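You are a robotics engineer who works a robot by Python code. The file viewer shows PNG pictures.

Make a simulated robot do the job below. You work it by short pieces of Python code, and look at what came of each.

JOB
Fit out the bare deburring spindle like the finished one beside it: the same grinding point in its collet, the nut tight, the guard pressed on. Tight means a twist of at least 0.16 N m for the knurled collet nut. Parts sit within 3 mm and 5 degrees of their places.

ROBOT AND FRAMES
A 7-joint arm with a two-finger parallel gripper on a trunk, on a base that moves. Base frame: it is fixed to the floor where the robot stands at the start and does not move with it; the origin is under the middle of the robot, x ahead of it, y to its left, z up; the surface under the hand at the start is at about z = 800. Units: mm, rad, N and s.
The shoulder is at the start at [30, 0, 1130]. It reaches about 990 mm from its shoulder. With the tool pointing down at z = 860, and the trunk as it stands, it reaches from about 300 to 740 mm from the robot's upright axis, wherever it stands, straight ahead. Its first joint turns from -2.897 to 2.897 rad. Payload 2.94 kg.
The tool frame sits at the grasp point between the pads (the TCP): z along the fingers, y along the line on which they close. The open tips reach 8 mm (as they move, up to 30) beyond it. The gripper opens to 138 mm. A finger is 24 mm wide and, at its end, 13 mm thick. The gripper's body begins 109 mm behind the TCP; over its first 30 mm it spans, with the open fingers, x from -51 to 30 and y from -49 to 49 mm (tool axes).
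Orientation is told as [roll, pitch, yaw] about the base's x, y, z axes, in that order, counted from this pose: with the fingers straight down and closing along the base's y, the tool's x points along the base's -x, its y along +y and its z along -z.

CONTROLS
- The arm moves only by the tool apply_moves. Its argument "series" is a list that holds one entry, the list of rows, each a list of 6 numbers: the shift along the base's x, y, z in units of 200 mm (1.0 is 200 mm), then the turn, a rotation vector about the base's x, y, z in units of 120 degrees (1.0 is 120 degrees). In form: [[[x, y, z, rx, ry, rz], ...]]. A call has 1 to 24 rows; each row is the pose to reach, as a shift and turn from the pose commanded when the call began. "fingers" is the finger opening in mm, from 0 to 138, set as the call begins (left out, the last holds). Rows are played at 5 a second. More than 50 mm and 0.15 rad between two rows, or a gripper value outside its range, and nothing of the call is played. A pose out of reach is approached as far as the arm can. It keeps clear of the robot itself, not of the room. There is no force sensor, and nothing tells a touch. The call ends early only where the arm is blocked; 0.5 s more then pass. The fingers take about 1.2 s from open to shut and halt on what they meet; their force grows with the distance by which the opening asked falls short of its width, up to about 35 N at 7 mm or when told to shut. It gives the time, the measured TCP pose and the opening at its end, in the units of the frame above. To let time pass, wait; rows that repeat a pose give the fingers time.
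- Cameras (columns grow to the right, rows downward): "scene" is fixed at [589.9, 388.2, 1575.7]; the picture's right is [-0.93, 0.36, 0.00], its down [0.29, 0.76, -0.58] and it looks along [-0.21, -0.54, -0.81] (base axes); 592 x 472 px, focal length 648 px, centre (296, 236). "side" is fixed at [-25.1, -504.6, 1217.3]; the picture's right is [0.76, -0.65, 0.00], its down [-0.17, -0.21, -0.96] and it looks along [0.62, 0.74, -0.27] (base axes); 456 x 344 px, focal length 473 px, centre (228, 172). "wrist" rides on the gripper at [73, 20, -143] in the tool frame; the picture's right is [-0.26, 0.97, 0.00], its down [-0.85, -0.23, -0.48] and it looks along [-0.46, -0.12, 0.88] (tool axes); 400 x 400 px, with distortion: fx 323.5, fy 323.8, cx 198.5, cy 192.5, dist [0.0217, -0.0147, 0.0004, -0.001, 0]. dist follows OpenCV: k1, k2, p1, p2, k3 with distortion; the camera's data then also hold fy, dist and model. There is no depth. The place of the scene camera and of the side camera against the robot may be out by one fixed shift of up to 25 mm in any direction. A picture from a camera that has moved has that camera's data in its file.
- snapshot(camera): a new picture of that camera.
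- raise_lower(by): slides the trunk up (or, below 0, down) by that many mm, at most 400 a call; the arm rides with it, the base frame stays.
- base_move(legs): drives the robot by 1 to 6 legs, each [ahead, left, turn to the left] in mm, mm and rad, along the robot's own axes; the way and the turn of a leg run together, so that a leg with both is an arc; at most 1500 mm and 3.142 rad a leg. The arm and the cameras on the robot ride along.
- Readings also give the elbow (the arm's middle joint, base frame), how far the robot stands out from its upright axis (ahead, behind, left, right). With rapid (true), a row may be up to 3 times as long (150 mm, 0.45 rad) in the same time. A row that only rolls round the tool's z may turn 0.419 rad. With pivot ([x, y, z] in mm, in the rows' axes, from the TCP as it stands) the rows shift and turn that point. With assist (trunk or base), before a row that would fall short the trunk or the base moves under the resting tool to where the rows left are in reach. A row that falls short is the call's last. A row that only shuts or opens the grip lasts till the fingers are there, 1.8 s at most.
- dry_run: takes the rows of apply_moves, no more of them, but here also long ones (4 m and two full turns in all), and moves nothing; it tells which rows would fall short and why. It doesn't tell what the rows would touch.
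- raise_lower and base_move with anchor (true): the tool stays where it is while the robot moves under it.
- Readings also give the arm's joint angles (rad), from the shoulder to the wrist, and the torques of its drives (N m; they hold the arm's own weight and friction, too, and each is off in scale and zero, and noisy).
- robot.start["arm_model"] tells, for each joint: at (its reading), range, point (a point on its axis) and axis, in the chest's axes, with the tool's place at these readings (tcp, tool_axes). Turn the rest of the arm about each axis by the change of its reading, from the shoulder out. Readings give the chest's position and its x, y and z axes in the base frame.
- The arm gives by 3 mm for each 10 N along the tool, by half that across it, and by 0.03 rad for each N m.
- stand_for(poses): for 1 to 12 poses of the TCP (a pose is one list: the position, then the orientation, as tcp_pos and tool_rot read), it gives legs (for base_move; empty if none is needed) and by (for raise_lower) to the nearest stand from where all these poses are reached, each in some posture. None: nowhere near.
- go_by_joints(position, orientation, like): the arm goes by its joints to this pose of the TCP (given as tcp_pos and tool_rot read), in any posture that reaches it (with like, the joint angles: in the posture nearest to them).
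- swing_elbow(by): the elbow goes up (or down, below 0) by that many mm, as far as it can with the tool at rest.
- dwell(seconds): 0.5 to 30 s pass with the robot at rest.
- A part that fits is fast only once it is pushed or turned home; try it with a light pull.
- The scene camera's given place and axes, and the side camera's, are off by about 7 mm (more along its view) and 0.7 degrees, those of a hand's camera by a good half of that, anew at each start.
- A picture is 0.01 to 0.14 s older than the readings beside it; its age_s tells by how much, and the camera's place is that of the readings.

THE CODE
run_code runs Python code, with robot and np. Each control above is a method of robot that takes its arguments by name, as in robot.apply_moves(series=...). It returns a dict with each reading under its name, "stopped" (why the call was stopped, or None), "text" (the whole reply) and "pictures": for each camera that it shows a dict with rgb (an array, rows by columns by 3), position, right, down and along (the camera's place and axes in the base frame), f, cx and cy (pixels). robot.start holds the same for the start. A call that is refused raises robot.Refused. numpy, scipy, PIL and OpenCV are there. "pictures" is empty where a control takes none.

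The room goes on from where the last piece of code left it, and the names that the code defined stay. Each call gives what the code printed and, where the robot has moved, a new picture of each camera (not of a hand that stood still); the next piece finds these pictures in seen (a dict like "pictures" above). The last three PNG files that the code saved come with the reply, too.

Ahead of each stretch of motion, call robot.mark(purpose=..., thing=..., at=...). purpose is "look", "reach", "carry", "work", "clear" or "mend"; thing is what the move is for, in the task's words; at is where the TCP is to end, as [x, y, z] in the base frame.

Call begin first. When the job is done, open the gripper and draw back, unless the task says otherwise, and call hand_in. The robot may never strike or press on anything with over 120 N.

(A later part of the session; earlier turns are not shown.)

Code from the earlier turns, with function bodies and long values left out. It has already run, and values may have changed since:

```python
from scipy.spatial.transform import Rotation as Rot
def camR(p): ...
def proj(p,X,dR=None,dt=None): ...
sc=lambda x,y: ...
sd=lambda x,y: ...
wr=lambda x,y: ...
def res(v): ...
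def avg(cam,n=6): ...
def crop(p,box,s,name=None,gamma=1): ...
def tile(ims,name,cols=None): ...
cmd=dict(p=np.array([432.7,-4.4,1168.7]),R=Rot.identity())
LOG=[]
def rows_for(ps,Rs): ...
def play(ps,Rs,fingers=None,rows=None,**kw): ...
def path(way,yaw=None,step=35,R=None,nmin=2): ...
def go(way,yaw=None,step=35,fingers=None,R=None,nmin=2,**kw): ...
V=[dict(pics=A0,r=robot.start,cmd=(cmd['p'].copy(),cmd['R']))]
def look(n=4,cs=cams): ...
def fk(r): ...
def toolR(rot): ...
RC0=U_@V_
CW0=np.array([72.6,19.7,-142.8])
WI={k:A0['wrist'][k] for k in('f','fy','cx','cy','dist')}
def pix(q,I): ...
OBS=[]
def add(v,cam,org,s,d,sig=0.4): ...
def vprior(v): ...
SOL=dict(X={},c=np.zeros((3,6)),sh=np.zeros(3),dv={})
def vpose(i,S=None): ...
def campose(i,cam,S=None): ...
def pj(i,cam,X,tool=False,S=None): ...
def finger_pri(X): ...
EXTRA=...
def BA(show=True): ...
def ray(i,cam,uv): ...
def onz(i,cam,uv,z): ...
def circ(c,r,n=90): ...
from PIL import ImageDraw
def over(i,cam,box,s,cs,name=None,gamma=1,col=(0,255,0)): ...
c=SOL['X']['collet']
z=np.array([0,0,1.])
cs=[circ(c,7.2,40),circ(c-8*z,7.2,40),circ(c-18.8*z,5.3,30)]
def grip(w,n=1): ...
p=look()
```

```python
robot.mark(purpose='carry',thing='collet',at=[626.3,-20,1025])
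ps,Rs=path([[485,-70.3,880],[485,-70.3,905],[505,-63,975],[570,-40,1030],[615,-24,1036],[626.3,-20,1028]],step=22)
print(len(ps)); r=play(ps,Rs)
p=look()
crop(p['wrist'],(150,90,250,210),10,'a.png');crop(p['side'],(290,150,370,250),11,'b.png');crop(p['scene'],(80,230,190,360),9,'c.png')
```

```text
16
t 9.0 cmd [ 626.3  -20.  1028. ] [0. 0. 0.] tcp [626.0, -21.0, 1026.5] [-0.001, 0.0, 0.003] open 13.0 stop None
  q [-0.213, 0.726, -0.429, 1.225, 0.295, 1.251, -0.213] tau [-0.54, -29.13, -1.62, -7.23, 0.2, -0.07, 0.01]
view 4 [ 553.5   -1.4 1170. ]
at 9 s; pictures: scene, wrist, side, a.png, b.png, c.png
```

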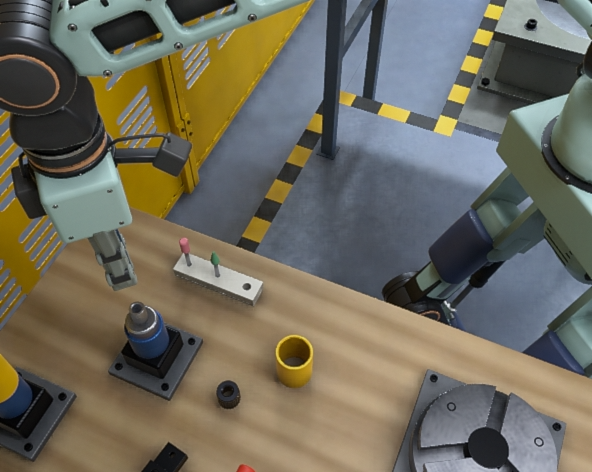

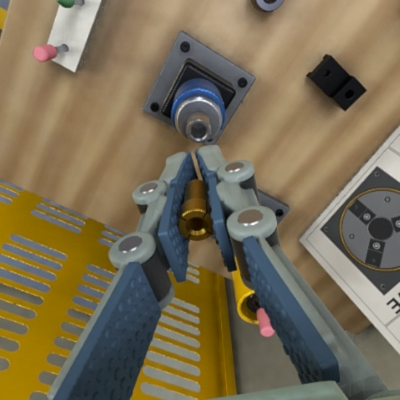

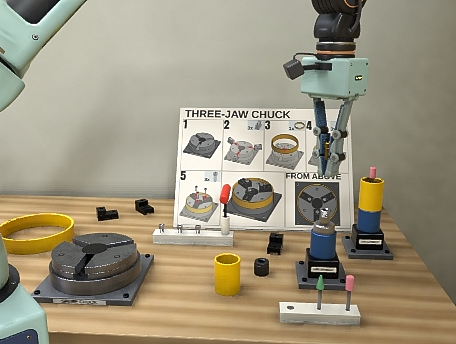

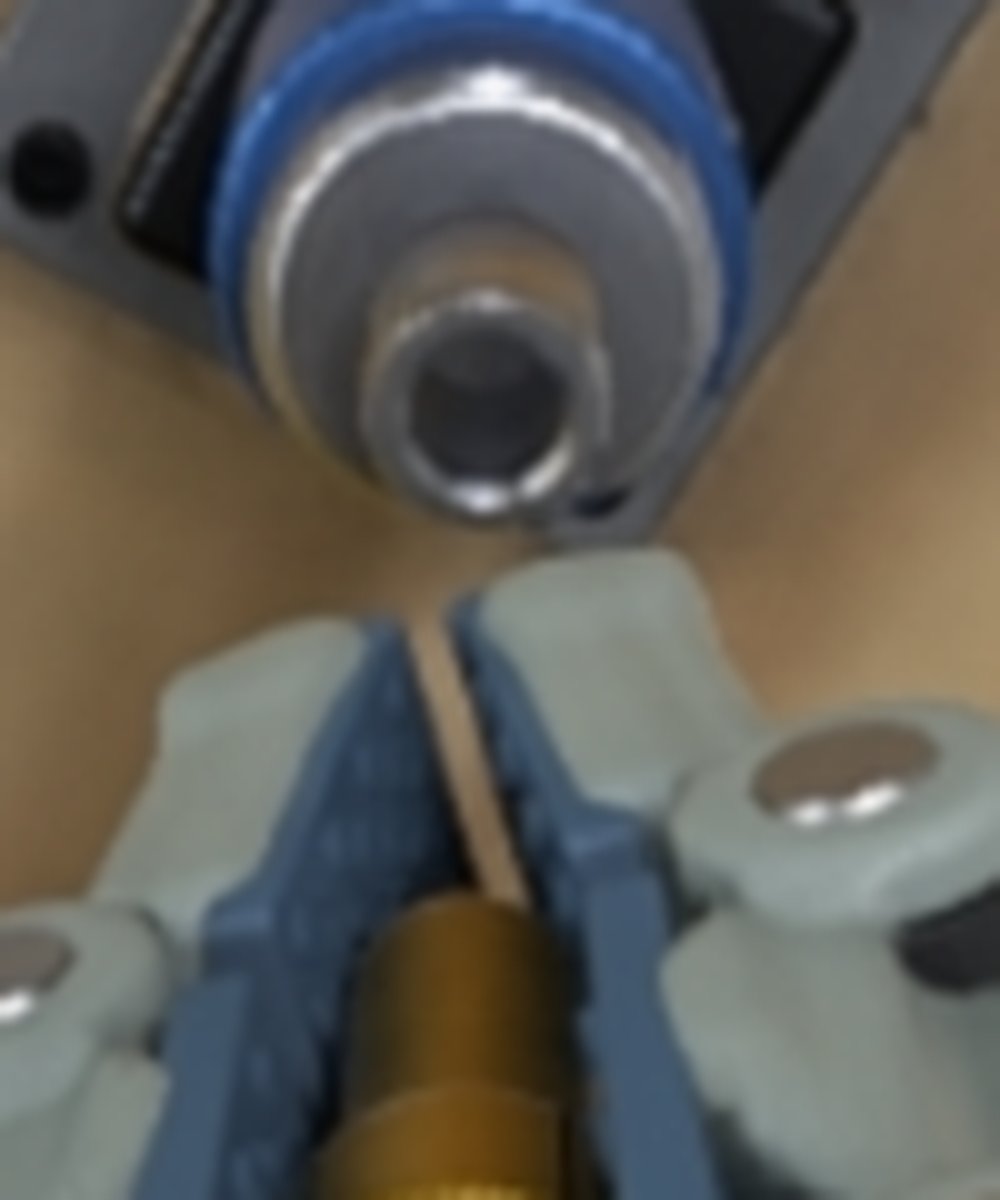

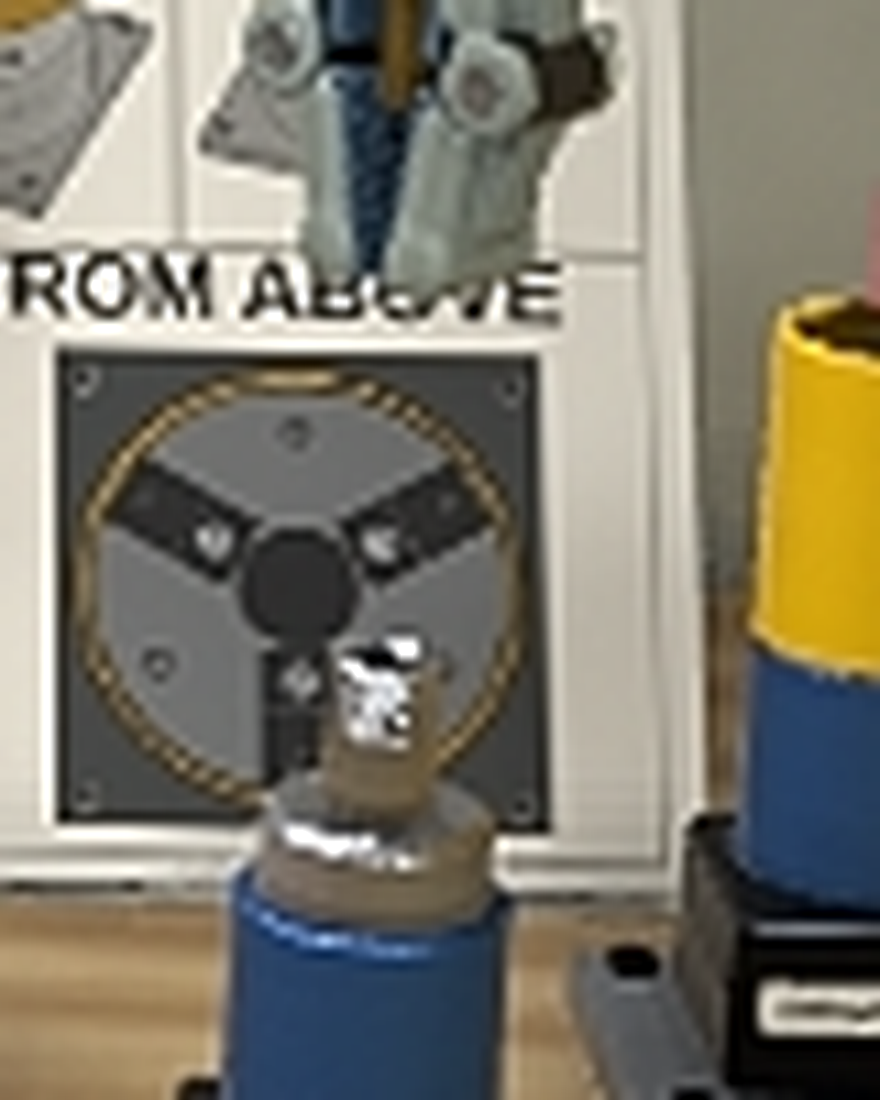

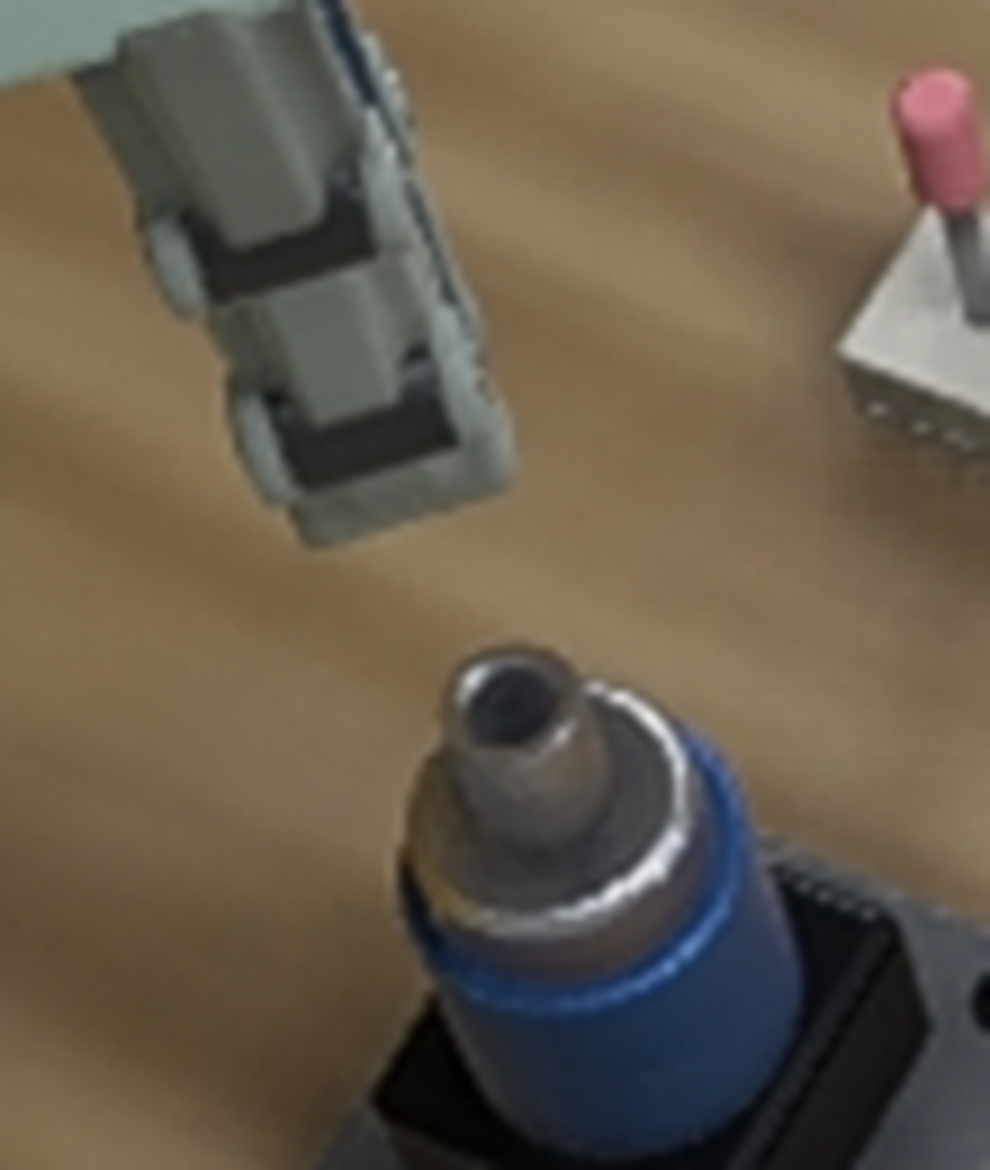

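```python
crop(p['wrist'],(110,130,290,300),7,'a.png',gamma=.8);crop(p['side'],(295,85,375,185),12,'b.png',gamma=.8)
print(LOG[-1]['text'])
tile([crop(p['scene'],(225,265,275,310),12),crop(p['side'],(272,290,322,335),12)],'c.png')
```

```text
time_s: 9.0
tcp_pos: [626.0, -21.0, 1026.5]
tool_rot: [-0.001, 0.0, 0.003]
opening: 13.0
joint angles: [-0.213, 0.726, -0.429, 1.225, 0.295, 1.251, -0.213]
joint torques: [-0.54, -29.13, -1.62, -7.23, 0.2, -0.07, 0.01]
elbow: [287.8, 40.6, 1373.7]
joints allow a turn about the tool's z of: [3.491, -3.142]
trunk travel left (down, up): [-350.0, 104.0]
robot x, y, heading: [0.9, -0.1, 0.0]
stands out: [677.0, 283.0, 283.0, 283.0]
chest position: [-0.5, -0.7, 1129.4]
chest axes: [[1.0, 0.0, 0.0001], [0.0, 1.0, 0.0], [-0.0001, 0.0, 1.0]]
at 9 s; pictures: a.png, b.png, c.png
```

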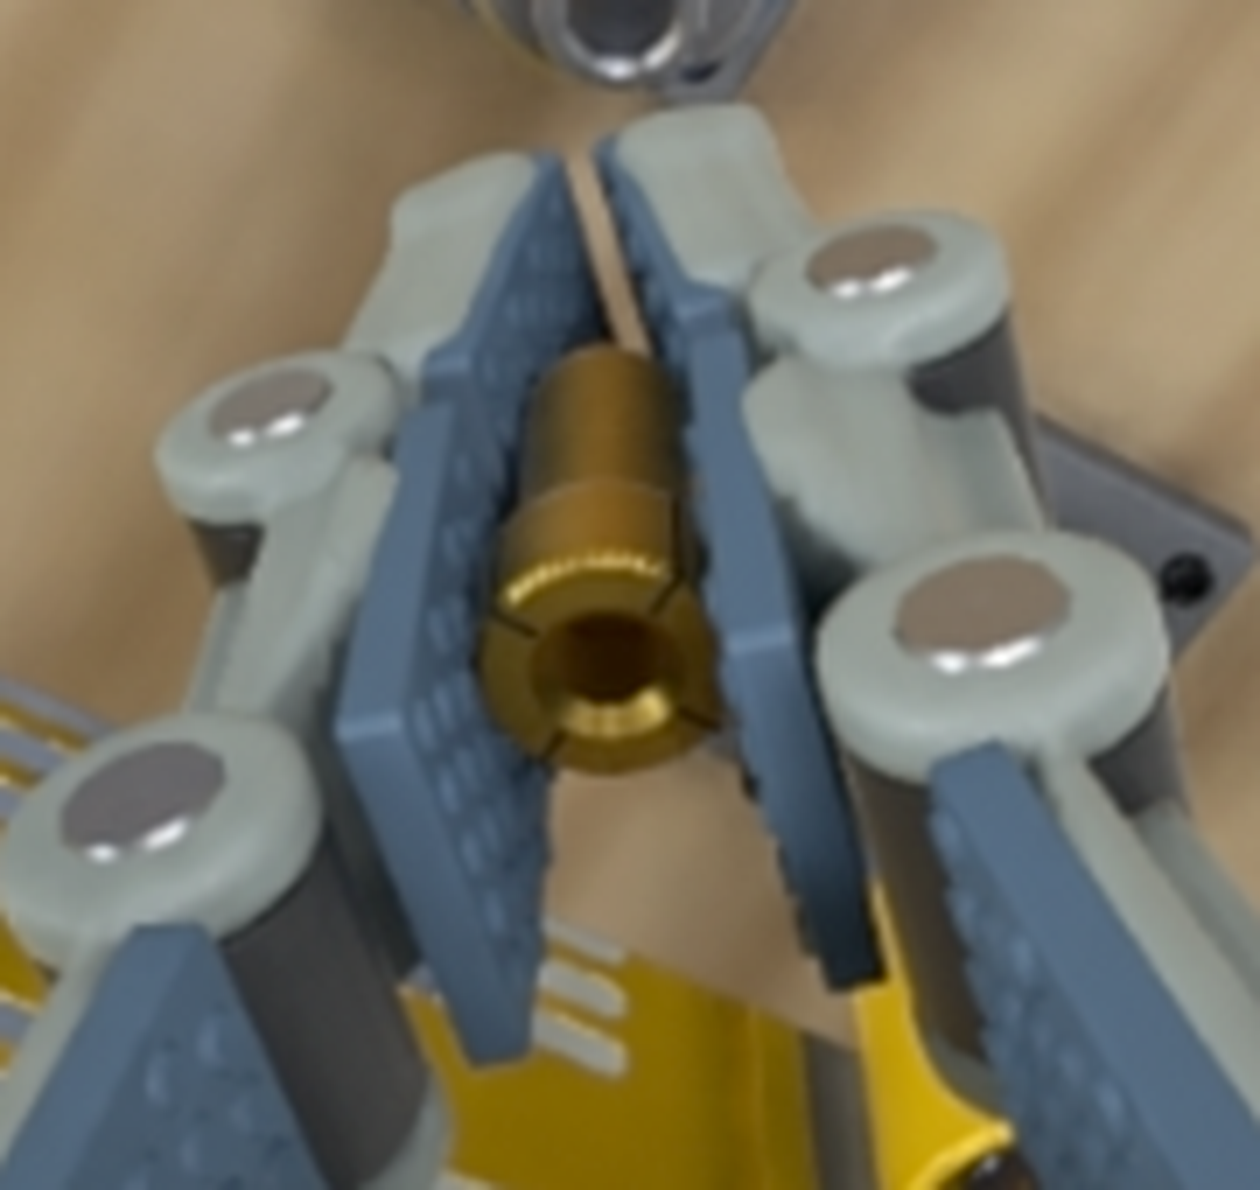

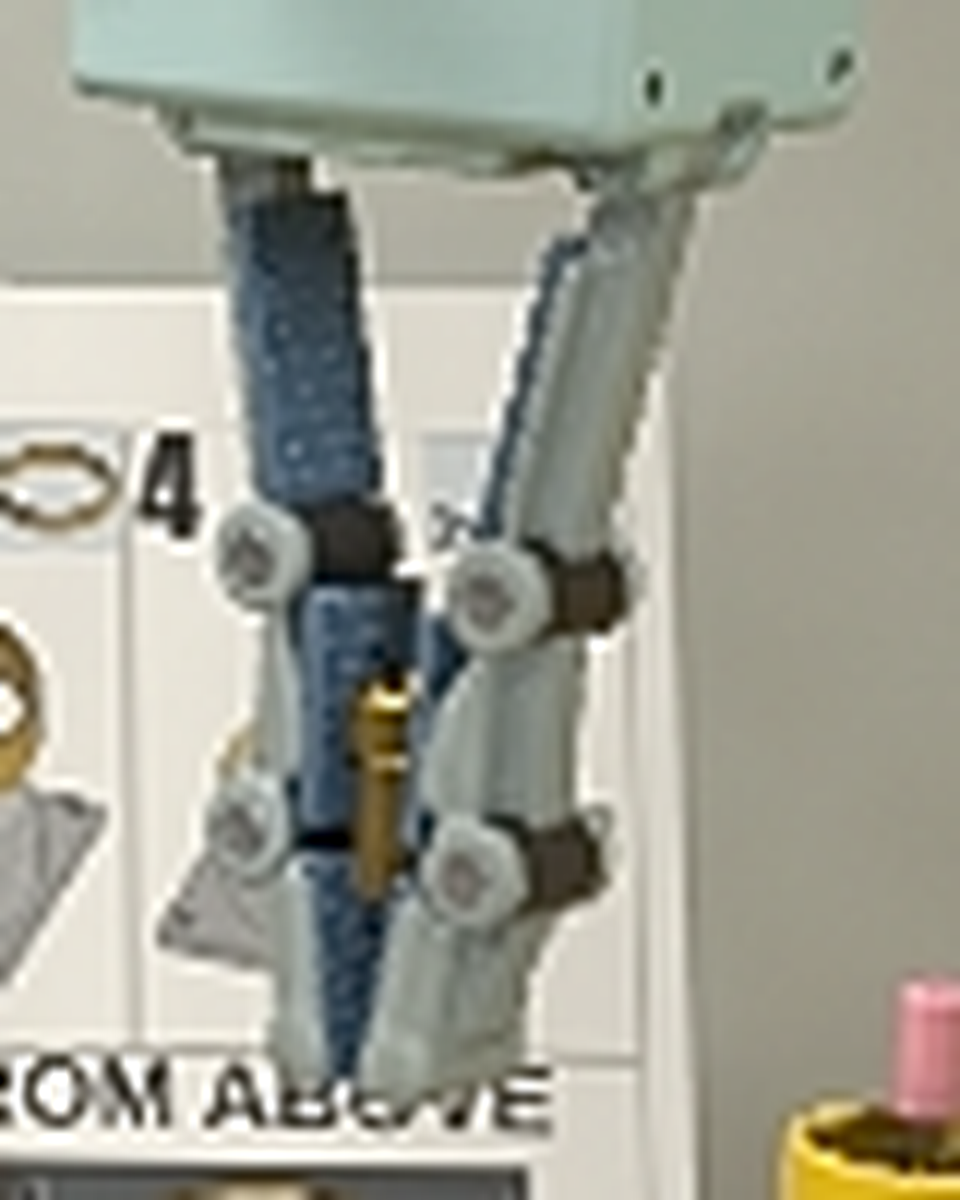

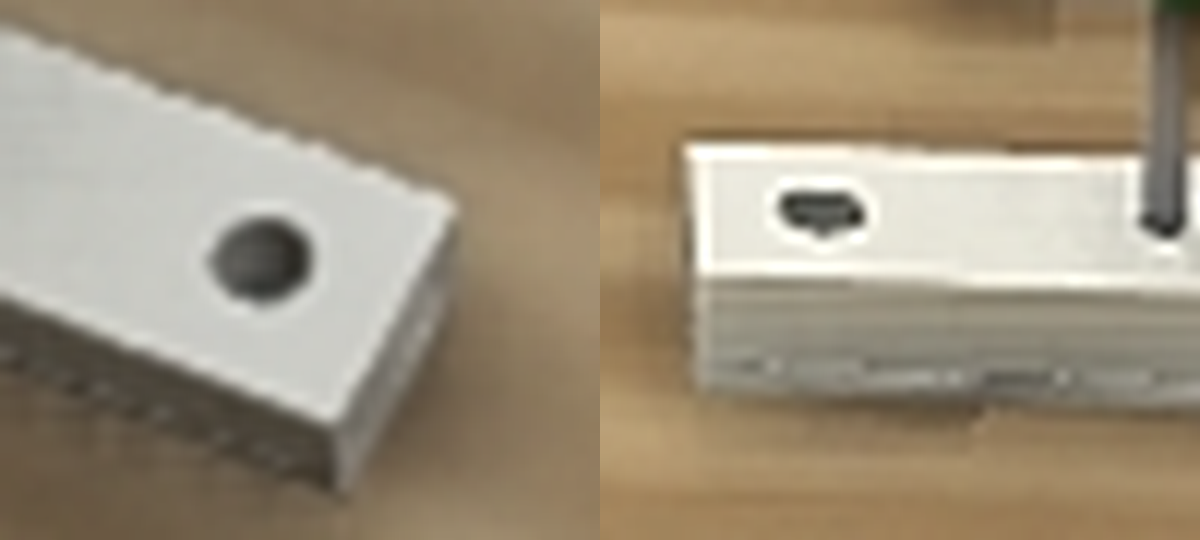

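```python
crop(V[2]['pics']['wrist'],(110,130,290,300),7,'a.png',gamma=.7);crop(V[3]['pics']['wrist'],(110,130,290,300),7,'b.png',gamma=.7)
tile([crop(seen['wrist'],(160,160,240,260),7,gamma=.7),crop(robot.snapshot(camera='wrist')['pictures']['wrist'],(160,160,240,260),7,gamma=.7)],'c.png')
```

```text
at 9 s; pictures: a.png, b.png, c.png
```

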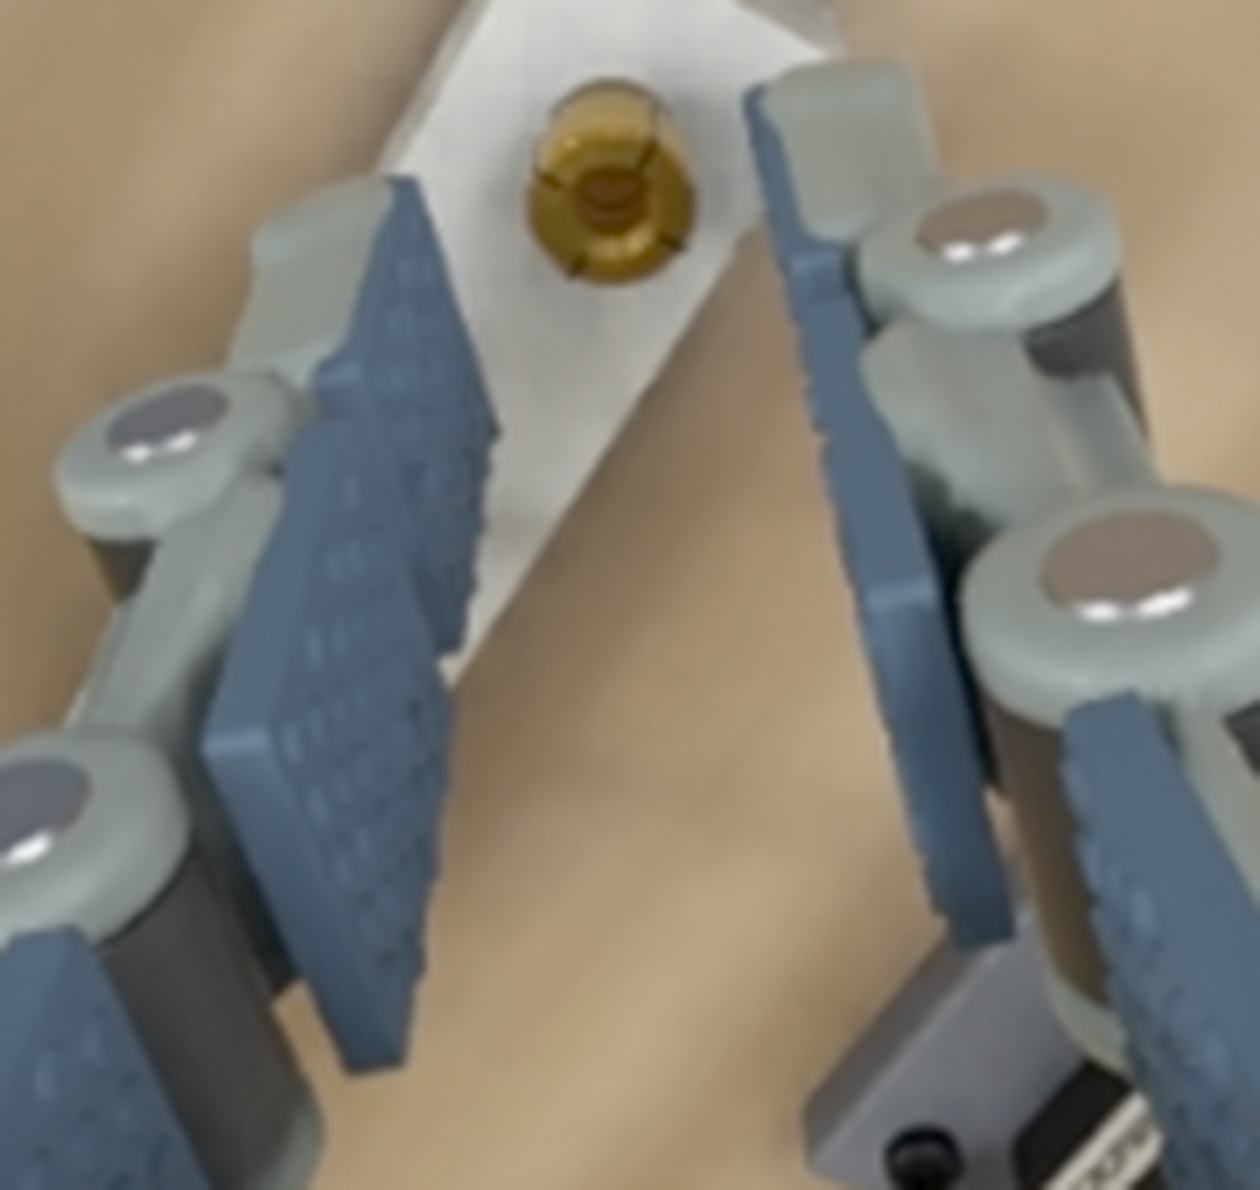

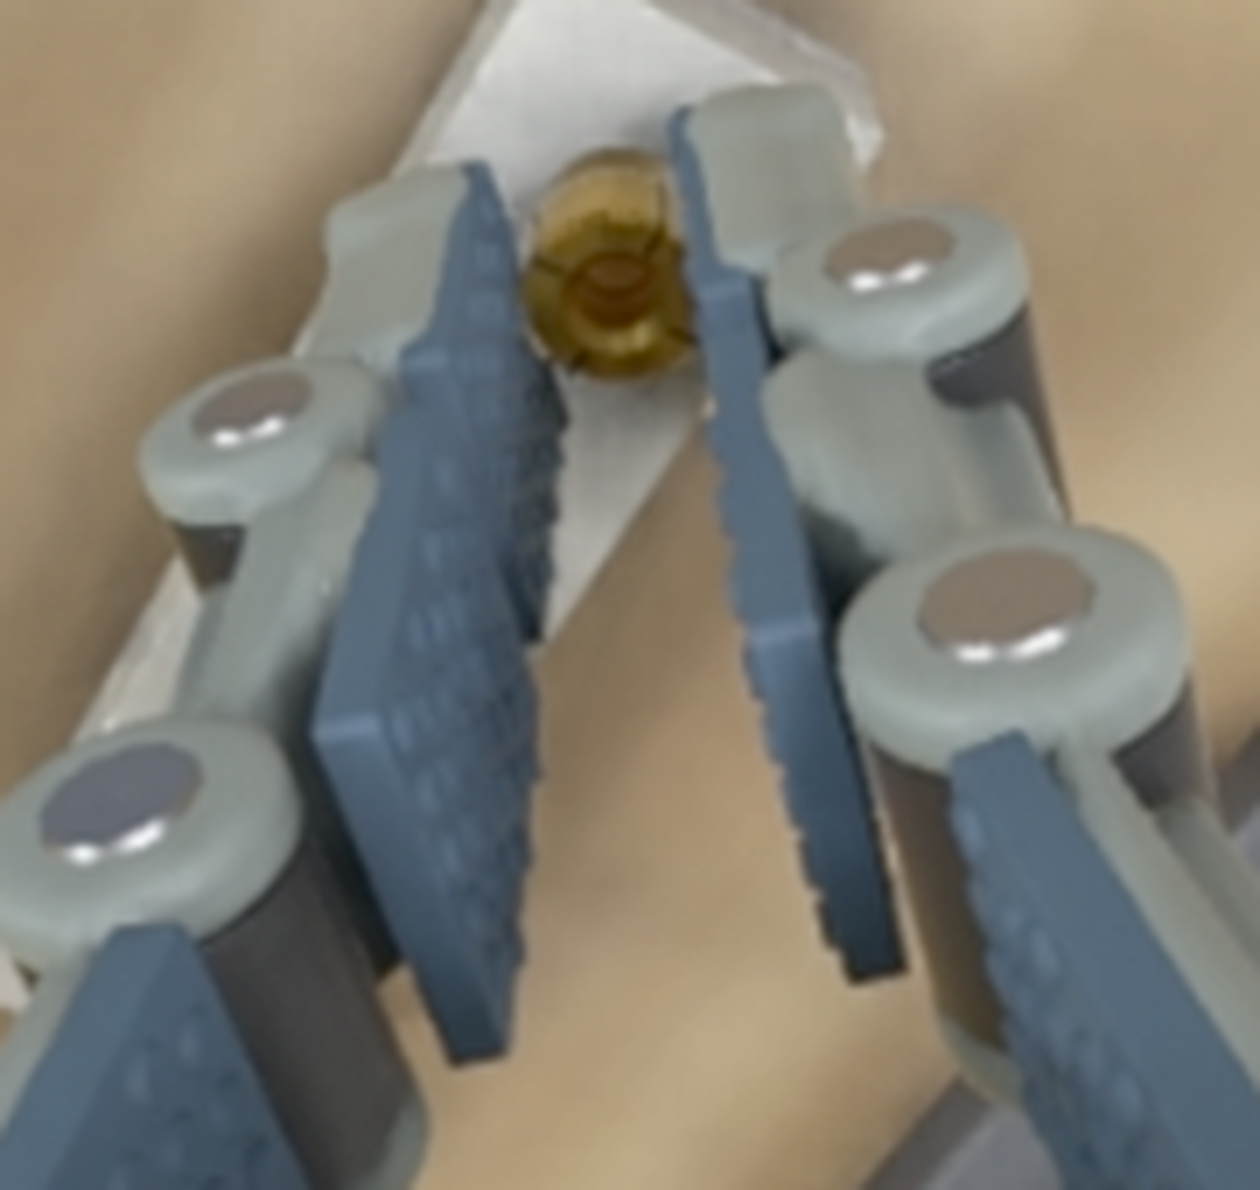

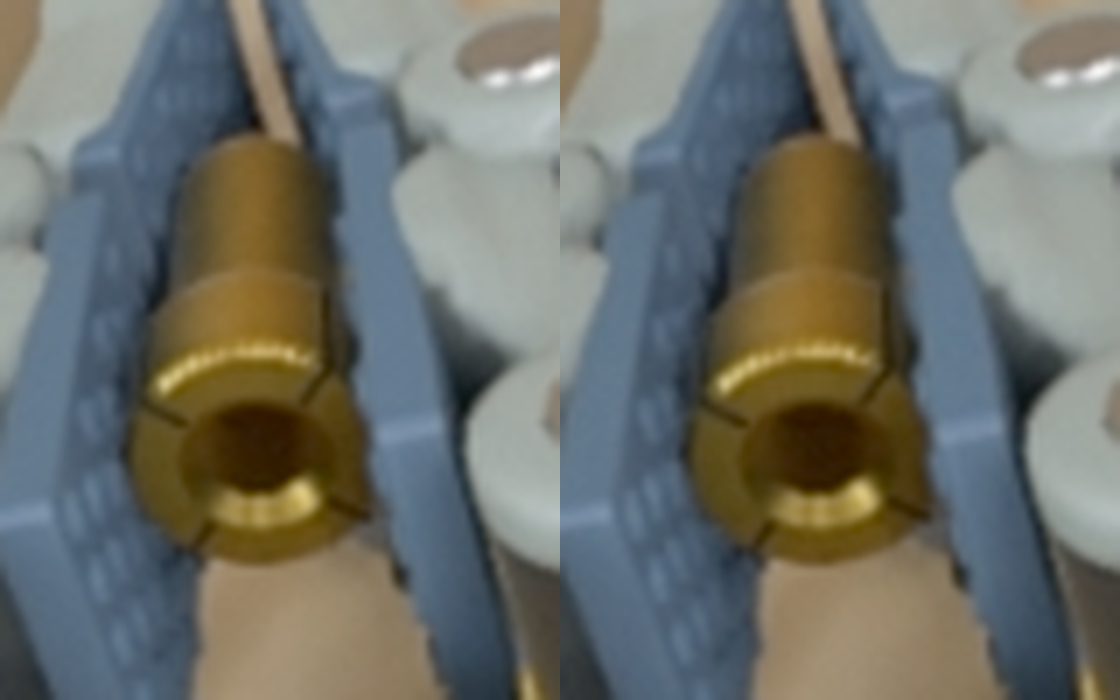

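```python
def tray(uv):
    c=SOL['c'][2]; R=Rot.from_rotvec(c[:3]).as_matrix().T@RC0; I=WI
    q=np.array([(uv[0]-I['cx'])/I['f'],(uv[1]-I['cy'])/I['fy'],1.])
    for _ in range(8): q[:2]-=(pix(q,I)-uv)/I['f']
    return CW0+c[3:],q@R
def tplane(uv,k,val):
    C,d=tray(np.array(uv,float)); return C+d*(val-C[k])/d[k]
u7=lambda x,y:(110+x/7,130+y/7)
for nm,L in dict(v2=[(413,178),(742,97),(360,370),(790,265),(345,422),(800,310),(270,738),(866,602)],v3=[(485,161),(667,120),(448,350),(697,293),(382,718),(750,640)],v4=[(563,152),(594,148),(470,355),(675,312),(455,402),(690,345),(402,720),(730,645)]).items():
    print(nm,[tplane(u7(*u),0,11.75)[1:].round(1).tolist() for u in L])
add(4,'wrist',(150,90),10,dict(spin=(486,410),b3=(51,170)),.3)
add(4,'wrist',(110,130),7,dict(T13_m1=(270,403),T13_p1=(872,258),T13_m2=(143,795),T13_p2=(982,604),f1=(1186,580)),.4)
add(4,'side',(295,85),12,dict(T13_p2=(248,557),T13_p1=(237,825),T13_m2=(486,597),T13_m1=(463,873)),.4)
EXTRA.append(lambda X:[(X['T13_'+s][0]-X['T34_'+s][0])/.1 for s in('m1','m2')])
crop(p['wrist'],(130,0,300,160),7,'a.png',gamma=.6)
BA(['spin','T13_m1','T13_m2'])
print('collet top on x=0',tplane(u7(607,676),0,0))
```

```text
v2 [[-13.4, 27.6], [13.1, 27.0], [-14.5, -4.7], [14.5, -4.9], [-14.8, -11.8], [14.6, -11.6], [-15.2, -44.9], [15.3, -44.9]]
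v3 [[-7.5, 27.3], [7.1, 26.2], [-8.4, -5.0], [8.3, -5.6], [-9.3, -45.4], [9.5, -45.9]]
v4 [[-1.1, 25.0], [1.3, 24.2], [-6.9, -6.5], [6.8, -7.6], [-7.5, -12.7], [7.6, -12.7], [-8.2, -46.0], [8.5, -45.9]]
spin [625.46 -20.22 935.66] [0.63 0.46 1.37]
T13_m1 [ 13.08 -19.6   -9.53] [0.3  0.18 0.9 ]
T13_m2 [ 13.21 -20.58 -49.45] [0.38 0.19 0.84]
[[-0.0074 -0.0014 -0.0025 -2.4215 -2.6572  0.8556]
 [ 0.0011  0.0101  0.001   1.8126  1.4757  0.7584]
 [-0.0056  0.005  -0.0005  0.158  -0.9353  5.3612]] [-3.3 -6.6 10. ] rms 6.366740399581384
0 [ 432.96   -4.8  1168.81] cmd [ 432.7   -4.4 1168.7] [-0.0001 -0.0016  0.0006  0.195  -0.0183  0.4445]
1 [ 477.72  -65.64 1009.85] cmd [ 478.  -65. 1010.] [-0.0001  0.0001 -0.0003  0.4065 -0.2671 -0.2412]
2 [483.13 -69.06 879.08] cmd [483.8 -69.5 880. ] [ 0.0003  0.0001  0.0002 -0.4338  0.5782 -0.0404]
4 [ 626.09  -21.   1027.37] cmd [ 626.3  -20.  1028. ] [-0.0005  0.0008 -0.0002 -0.1685 -0.2085 -0.1399]
out (4, 'wrist', 'f1') [-42.5 -21.8]
collet top on x=0 [  0.          -0.89531054 -28.60782255]
at 9 s; pictures: a.png
```

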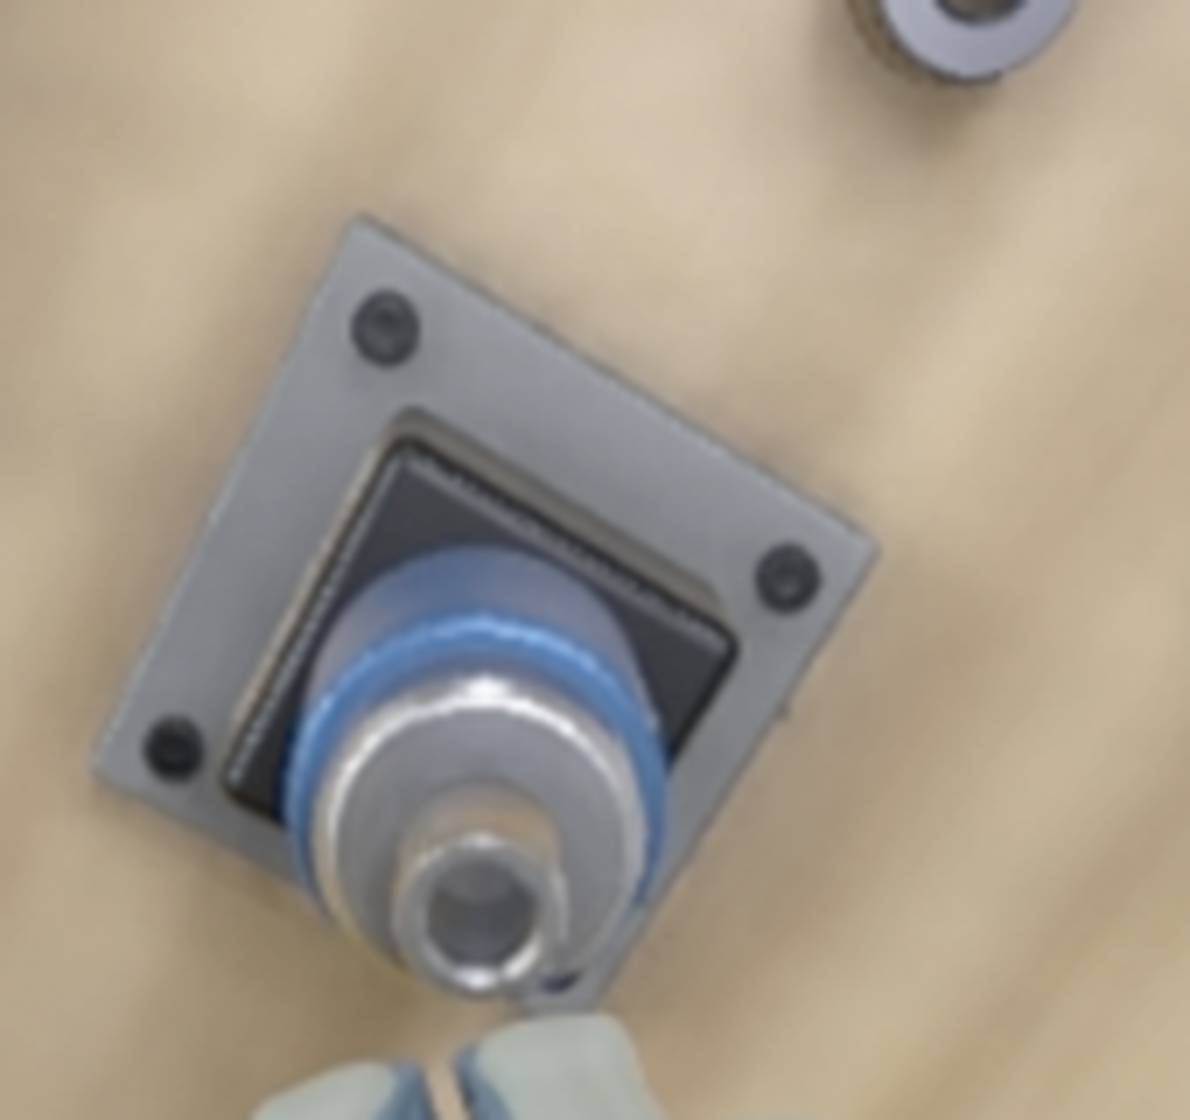

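```python
OBS[:]=[o for o in OBS if not(o[0]==4 and o[2]=='f1')]
add(4,'wrist',(110,130),7,dict(f2=(1186,580)),.4)
add(4,'wrist',(130,0),7,dict(b1=(385,328),b2=(787,578)),.3)
add(3,'wrist',(130,80),8,dict(r1=(473,345),collet=(545,745)),.35)
add(3,'wrist',(110,130),7,dict(T14_m1=(252,402),T14_p1=(890,250),T14_m2=(121,797),T14_p2=(1006,597)),.4)
add(3,'side',(255,240),11,dict(T14_p2=(241,157),T14_p1=(237,413),T14_m2=(476,264),T14_m1=(458,526)),.4)
EXTRA.append(lambda X:[(X['T14_'+s][0]-X['T34_'+s][0])/.1 for s in('m1','m2')])
BA(['spin','collet','b1','b2','b3','T13_m1','T13_m2','T14_m1'])
def tw(i,X): p_,R=vpose(i); return np.asarray(X)@R.T+p_
def colletm(i,top,ax=(0,0,1)):
    top=np.array(top,float); ax=np.array(ax,float)
    return [tw(i,circ(top+ax*h,r,36)) for h,r in((0,4.4),(.6,7.15),(8,6.7),(29,5.1))]
ims=[]
for x in(0,1.5,3):
    t=tplane(u7(607,676),0,x); print(t)
    ims.append(over(4,'wrist',(170,170,222,250),8,colletm(4,t),gamma=.7))
for x in(0,1.5,3):
    t=tplane(u7(607,676),0,x); ims.append(over(4,'side',(316,134,338,166),20,colletm(4,t),gamma=.7))
tile(ims,'a.png',3)
```

```text
spin [625.6  -20.13 935.98] [0.61 0.42 1.32]
collet [484.27 -70.39 836.06] [0.5  0.33 1.19]
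b1 [577.74 -20.72 813.33] [0.61 0.47 1.1 ]
b2 [625.83  27.79 813.33] [0.67 0.5  1.1 ]
b3 [626.23 -68.61 813.32] [0.66 0.47 1.1 ]
T13_m1 [ 13.07 -19.66  -9.39] [0.29 0.18 0.88]
T13_m2 [ 13.05 -20.69 -49.26] [0.35 0.18 0.83]
T14_m1 [ 13.08 -20.88  -8.92] [0.29 0.18 0.9 ]
[[-0.0074  0.0001 -0.0014 -1.5007 -3.3354  0.1464]
 [ 0.0012  0.0109  0.0012  0.8646  1.9727  1.3821]
 [-0.0059  0.0041 -0.0008  0.2795 -0.7463  5.1562]] [-3.6 -7.4  9.4] rms 0.47439286264693303
1 [ 477.53  -65.77 1009.75] cmd [ 478.  -65. 1010.] [-0.0003  0.0001 -0.0004  0.2176 -0.4013 -0.3453]
2 [482.98 -69.35 878.89] cmd [483.8 -69.5 880. ] [ 0.      0.0001  0.0003 -0.5823  0.2942 -0.2238]
3 [484.71 -70.57 856.88] cmd [485.  -70.3 857.3] [0.0001 0.0003 0.0001 0.0485 0.1351 0.3404]
4 [ 626.34  -20.84 1027.47] cmd [ 626.3  -20.  1028. ] [-0.0001  0.      0.0001  0.0872 -0.0419 -0.0379]
[  0.          -0.86291061 -28.66295353]
[  1.5         -0.45504668 -30.90598797]
[  3.          -0.04718275 -33.1490224 ]
at 9 s; pictures: a.png
```

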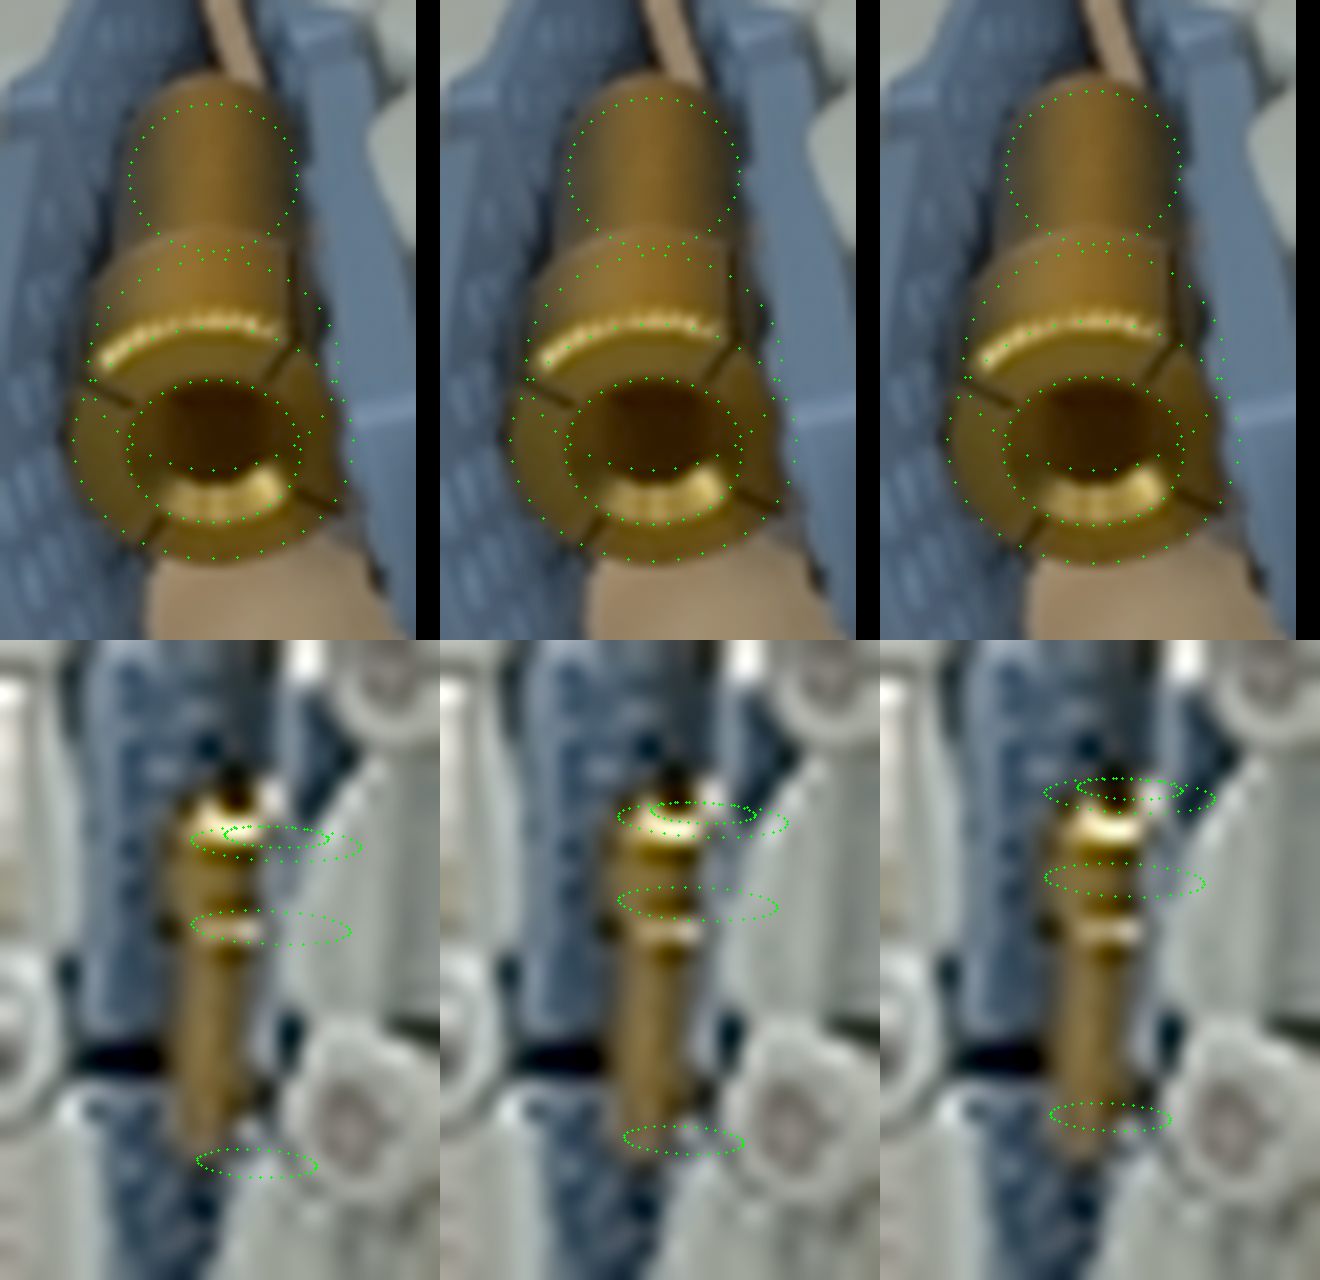

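```python
robot.mark(purpose='mend',thing='collet',at=[628.7,-19.5,974])
r=go([[628.4,-19.5,1000],[628.7,-19.5,974.5]],step=14)
p=look()
crop(p['wrist'],(110,40,300,260),6,'a.png',gamma=.7);crop(p['side'],(290,130,365,240),11,'b.png');crop(p['scene'],(90,250,190,360),10,'c.png')
```

```text
t 10.3 cmd [628.7 -19.5 974.5] [0. 0. 0.] tcp [628.5, -21.1, 972.8] [-0.001, 0.002, 0.003] open 13.0 stop None
  q [-0.206, 0.782, -0.405, 1.283, 0.311, 1.14, -0.227] tau [-0.17, -29.4, -1.64, -6.92, 0.17, -0.1, 0.01]
view 5 [ 556.1   -1.7 1116.5]
at 10 s; pictures: scene, wrist, side, a.png, b.png, c.png
```

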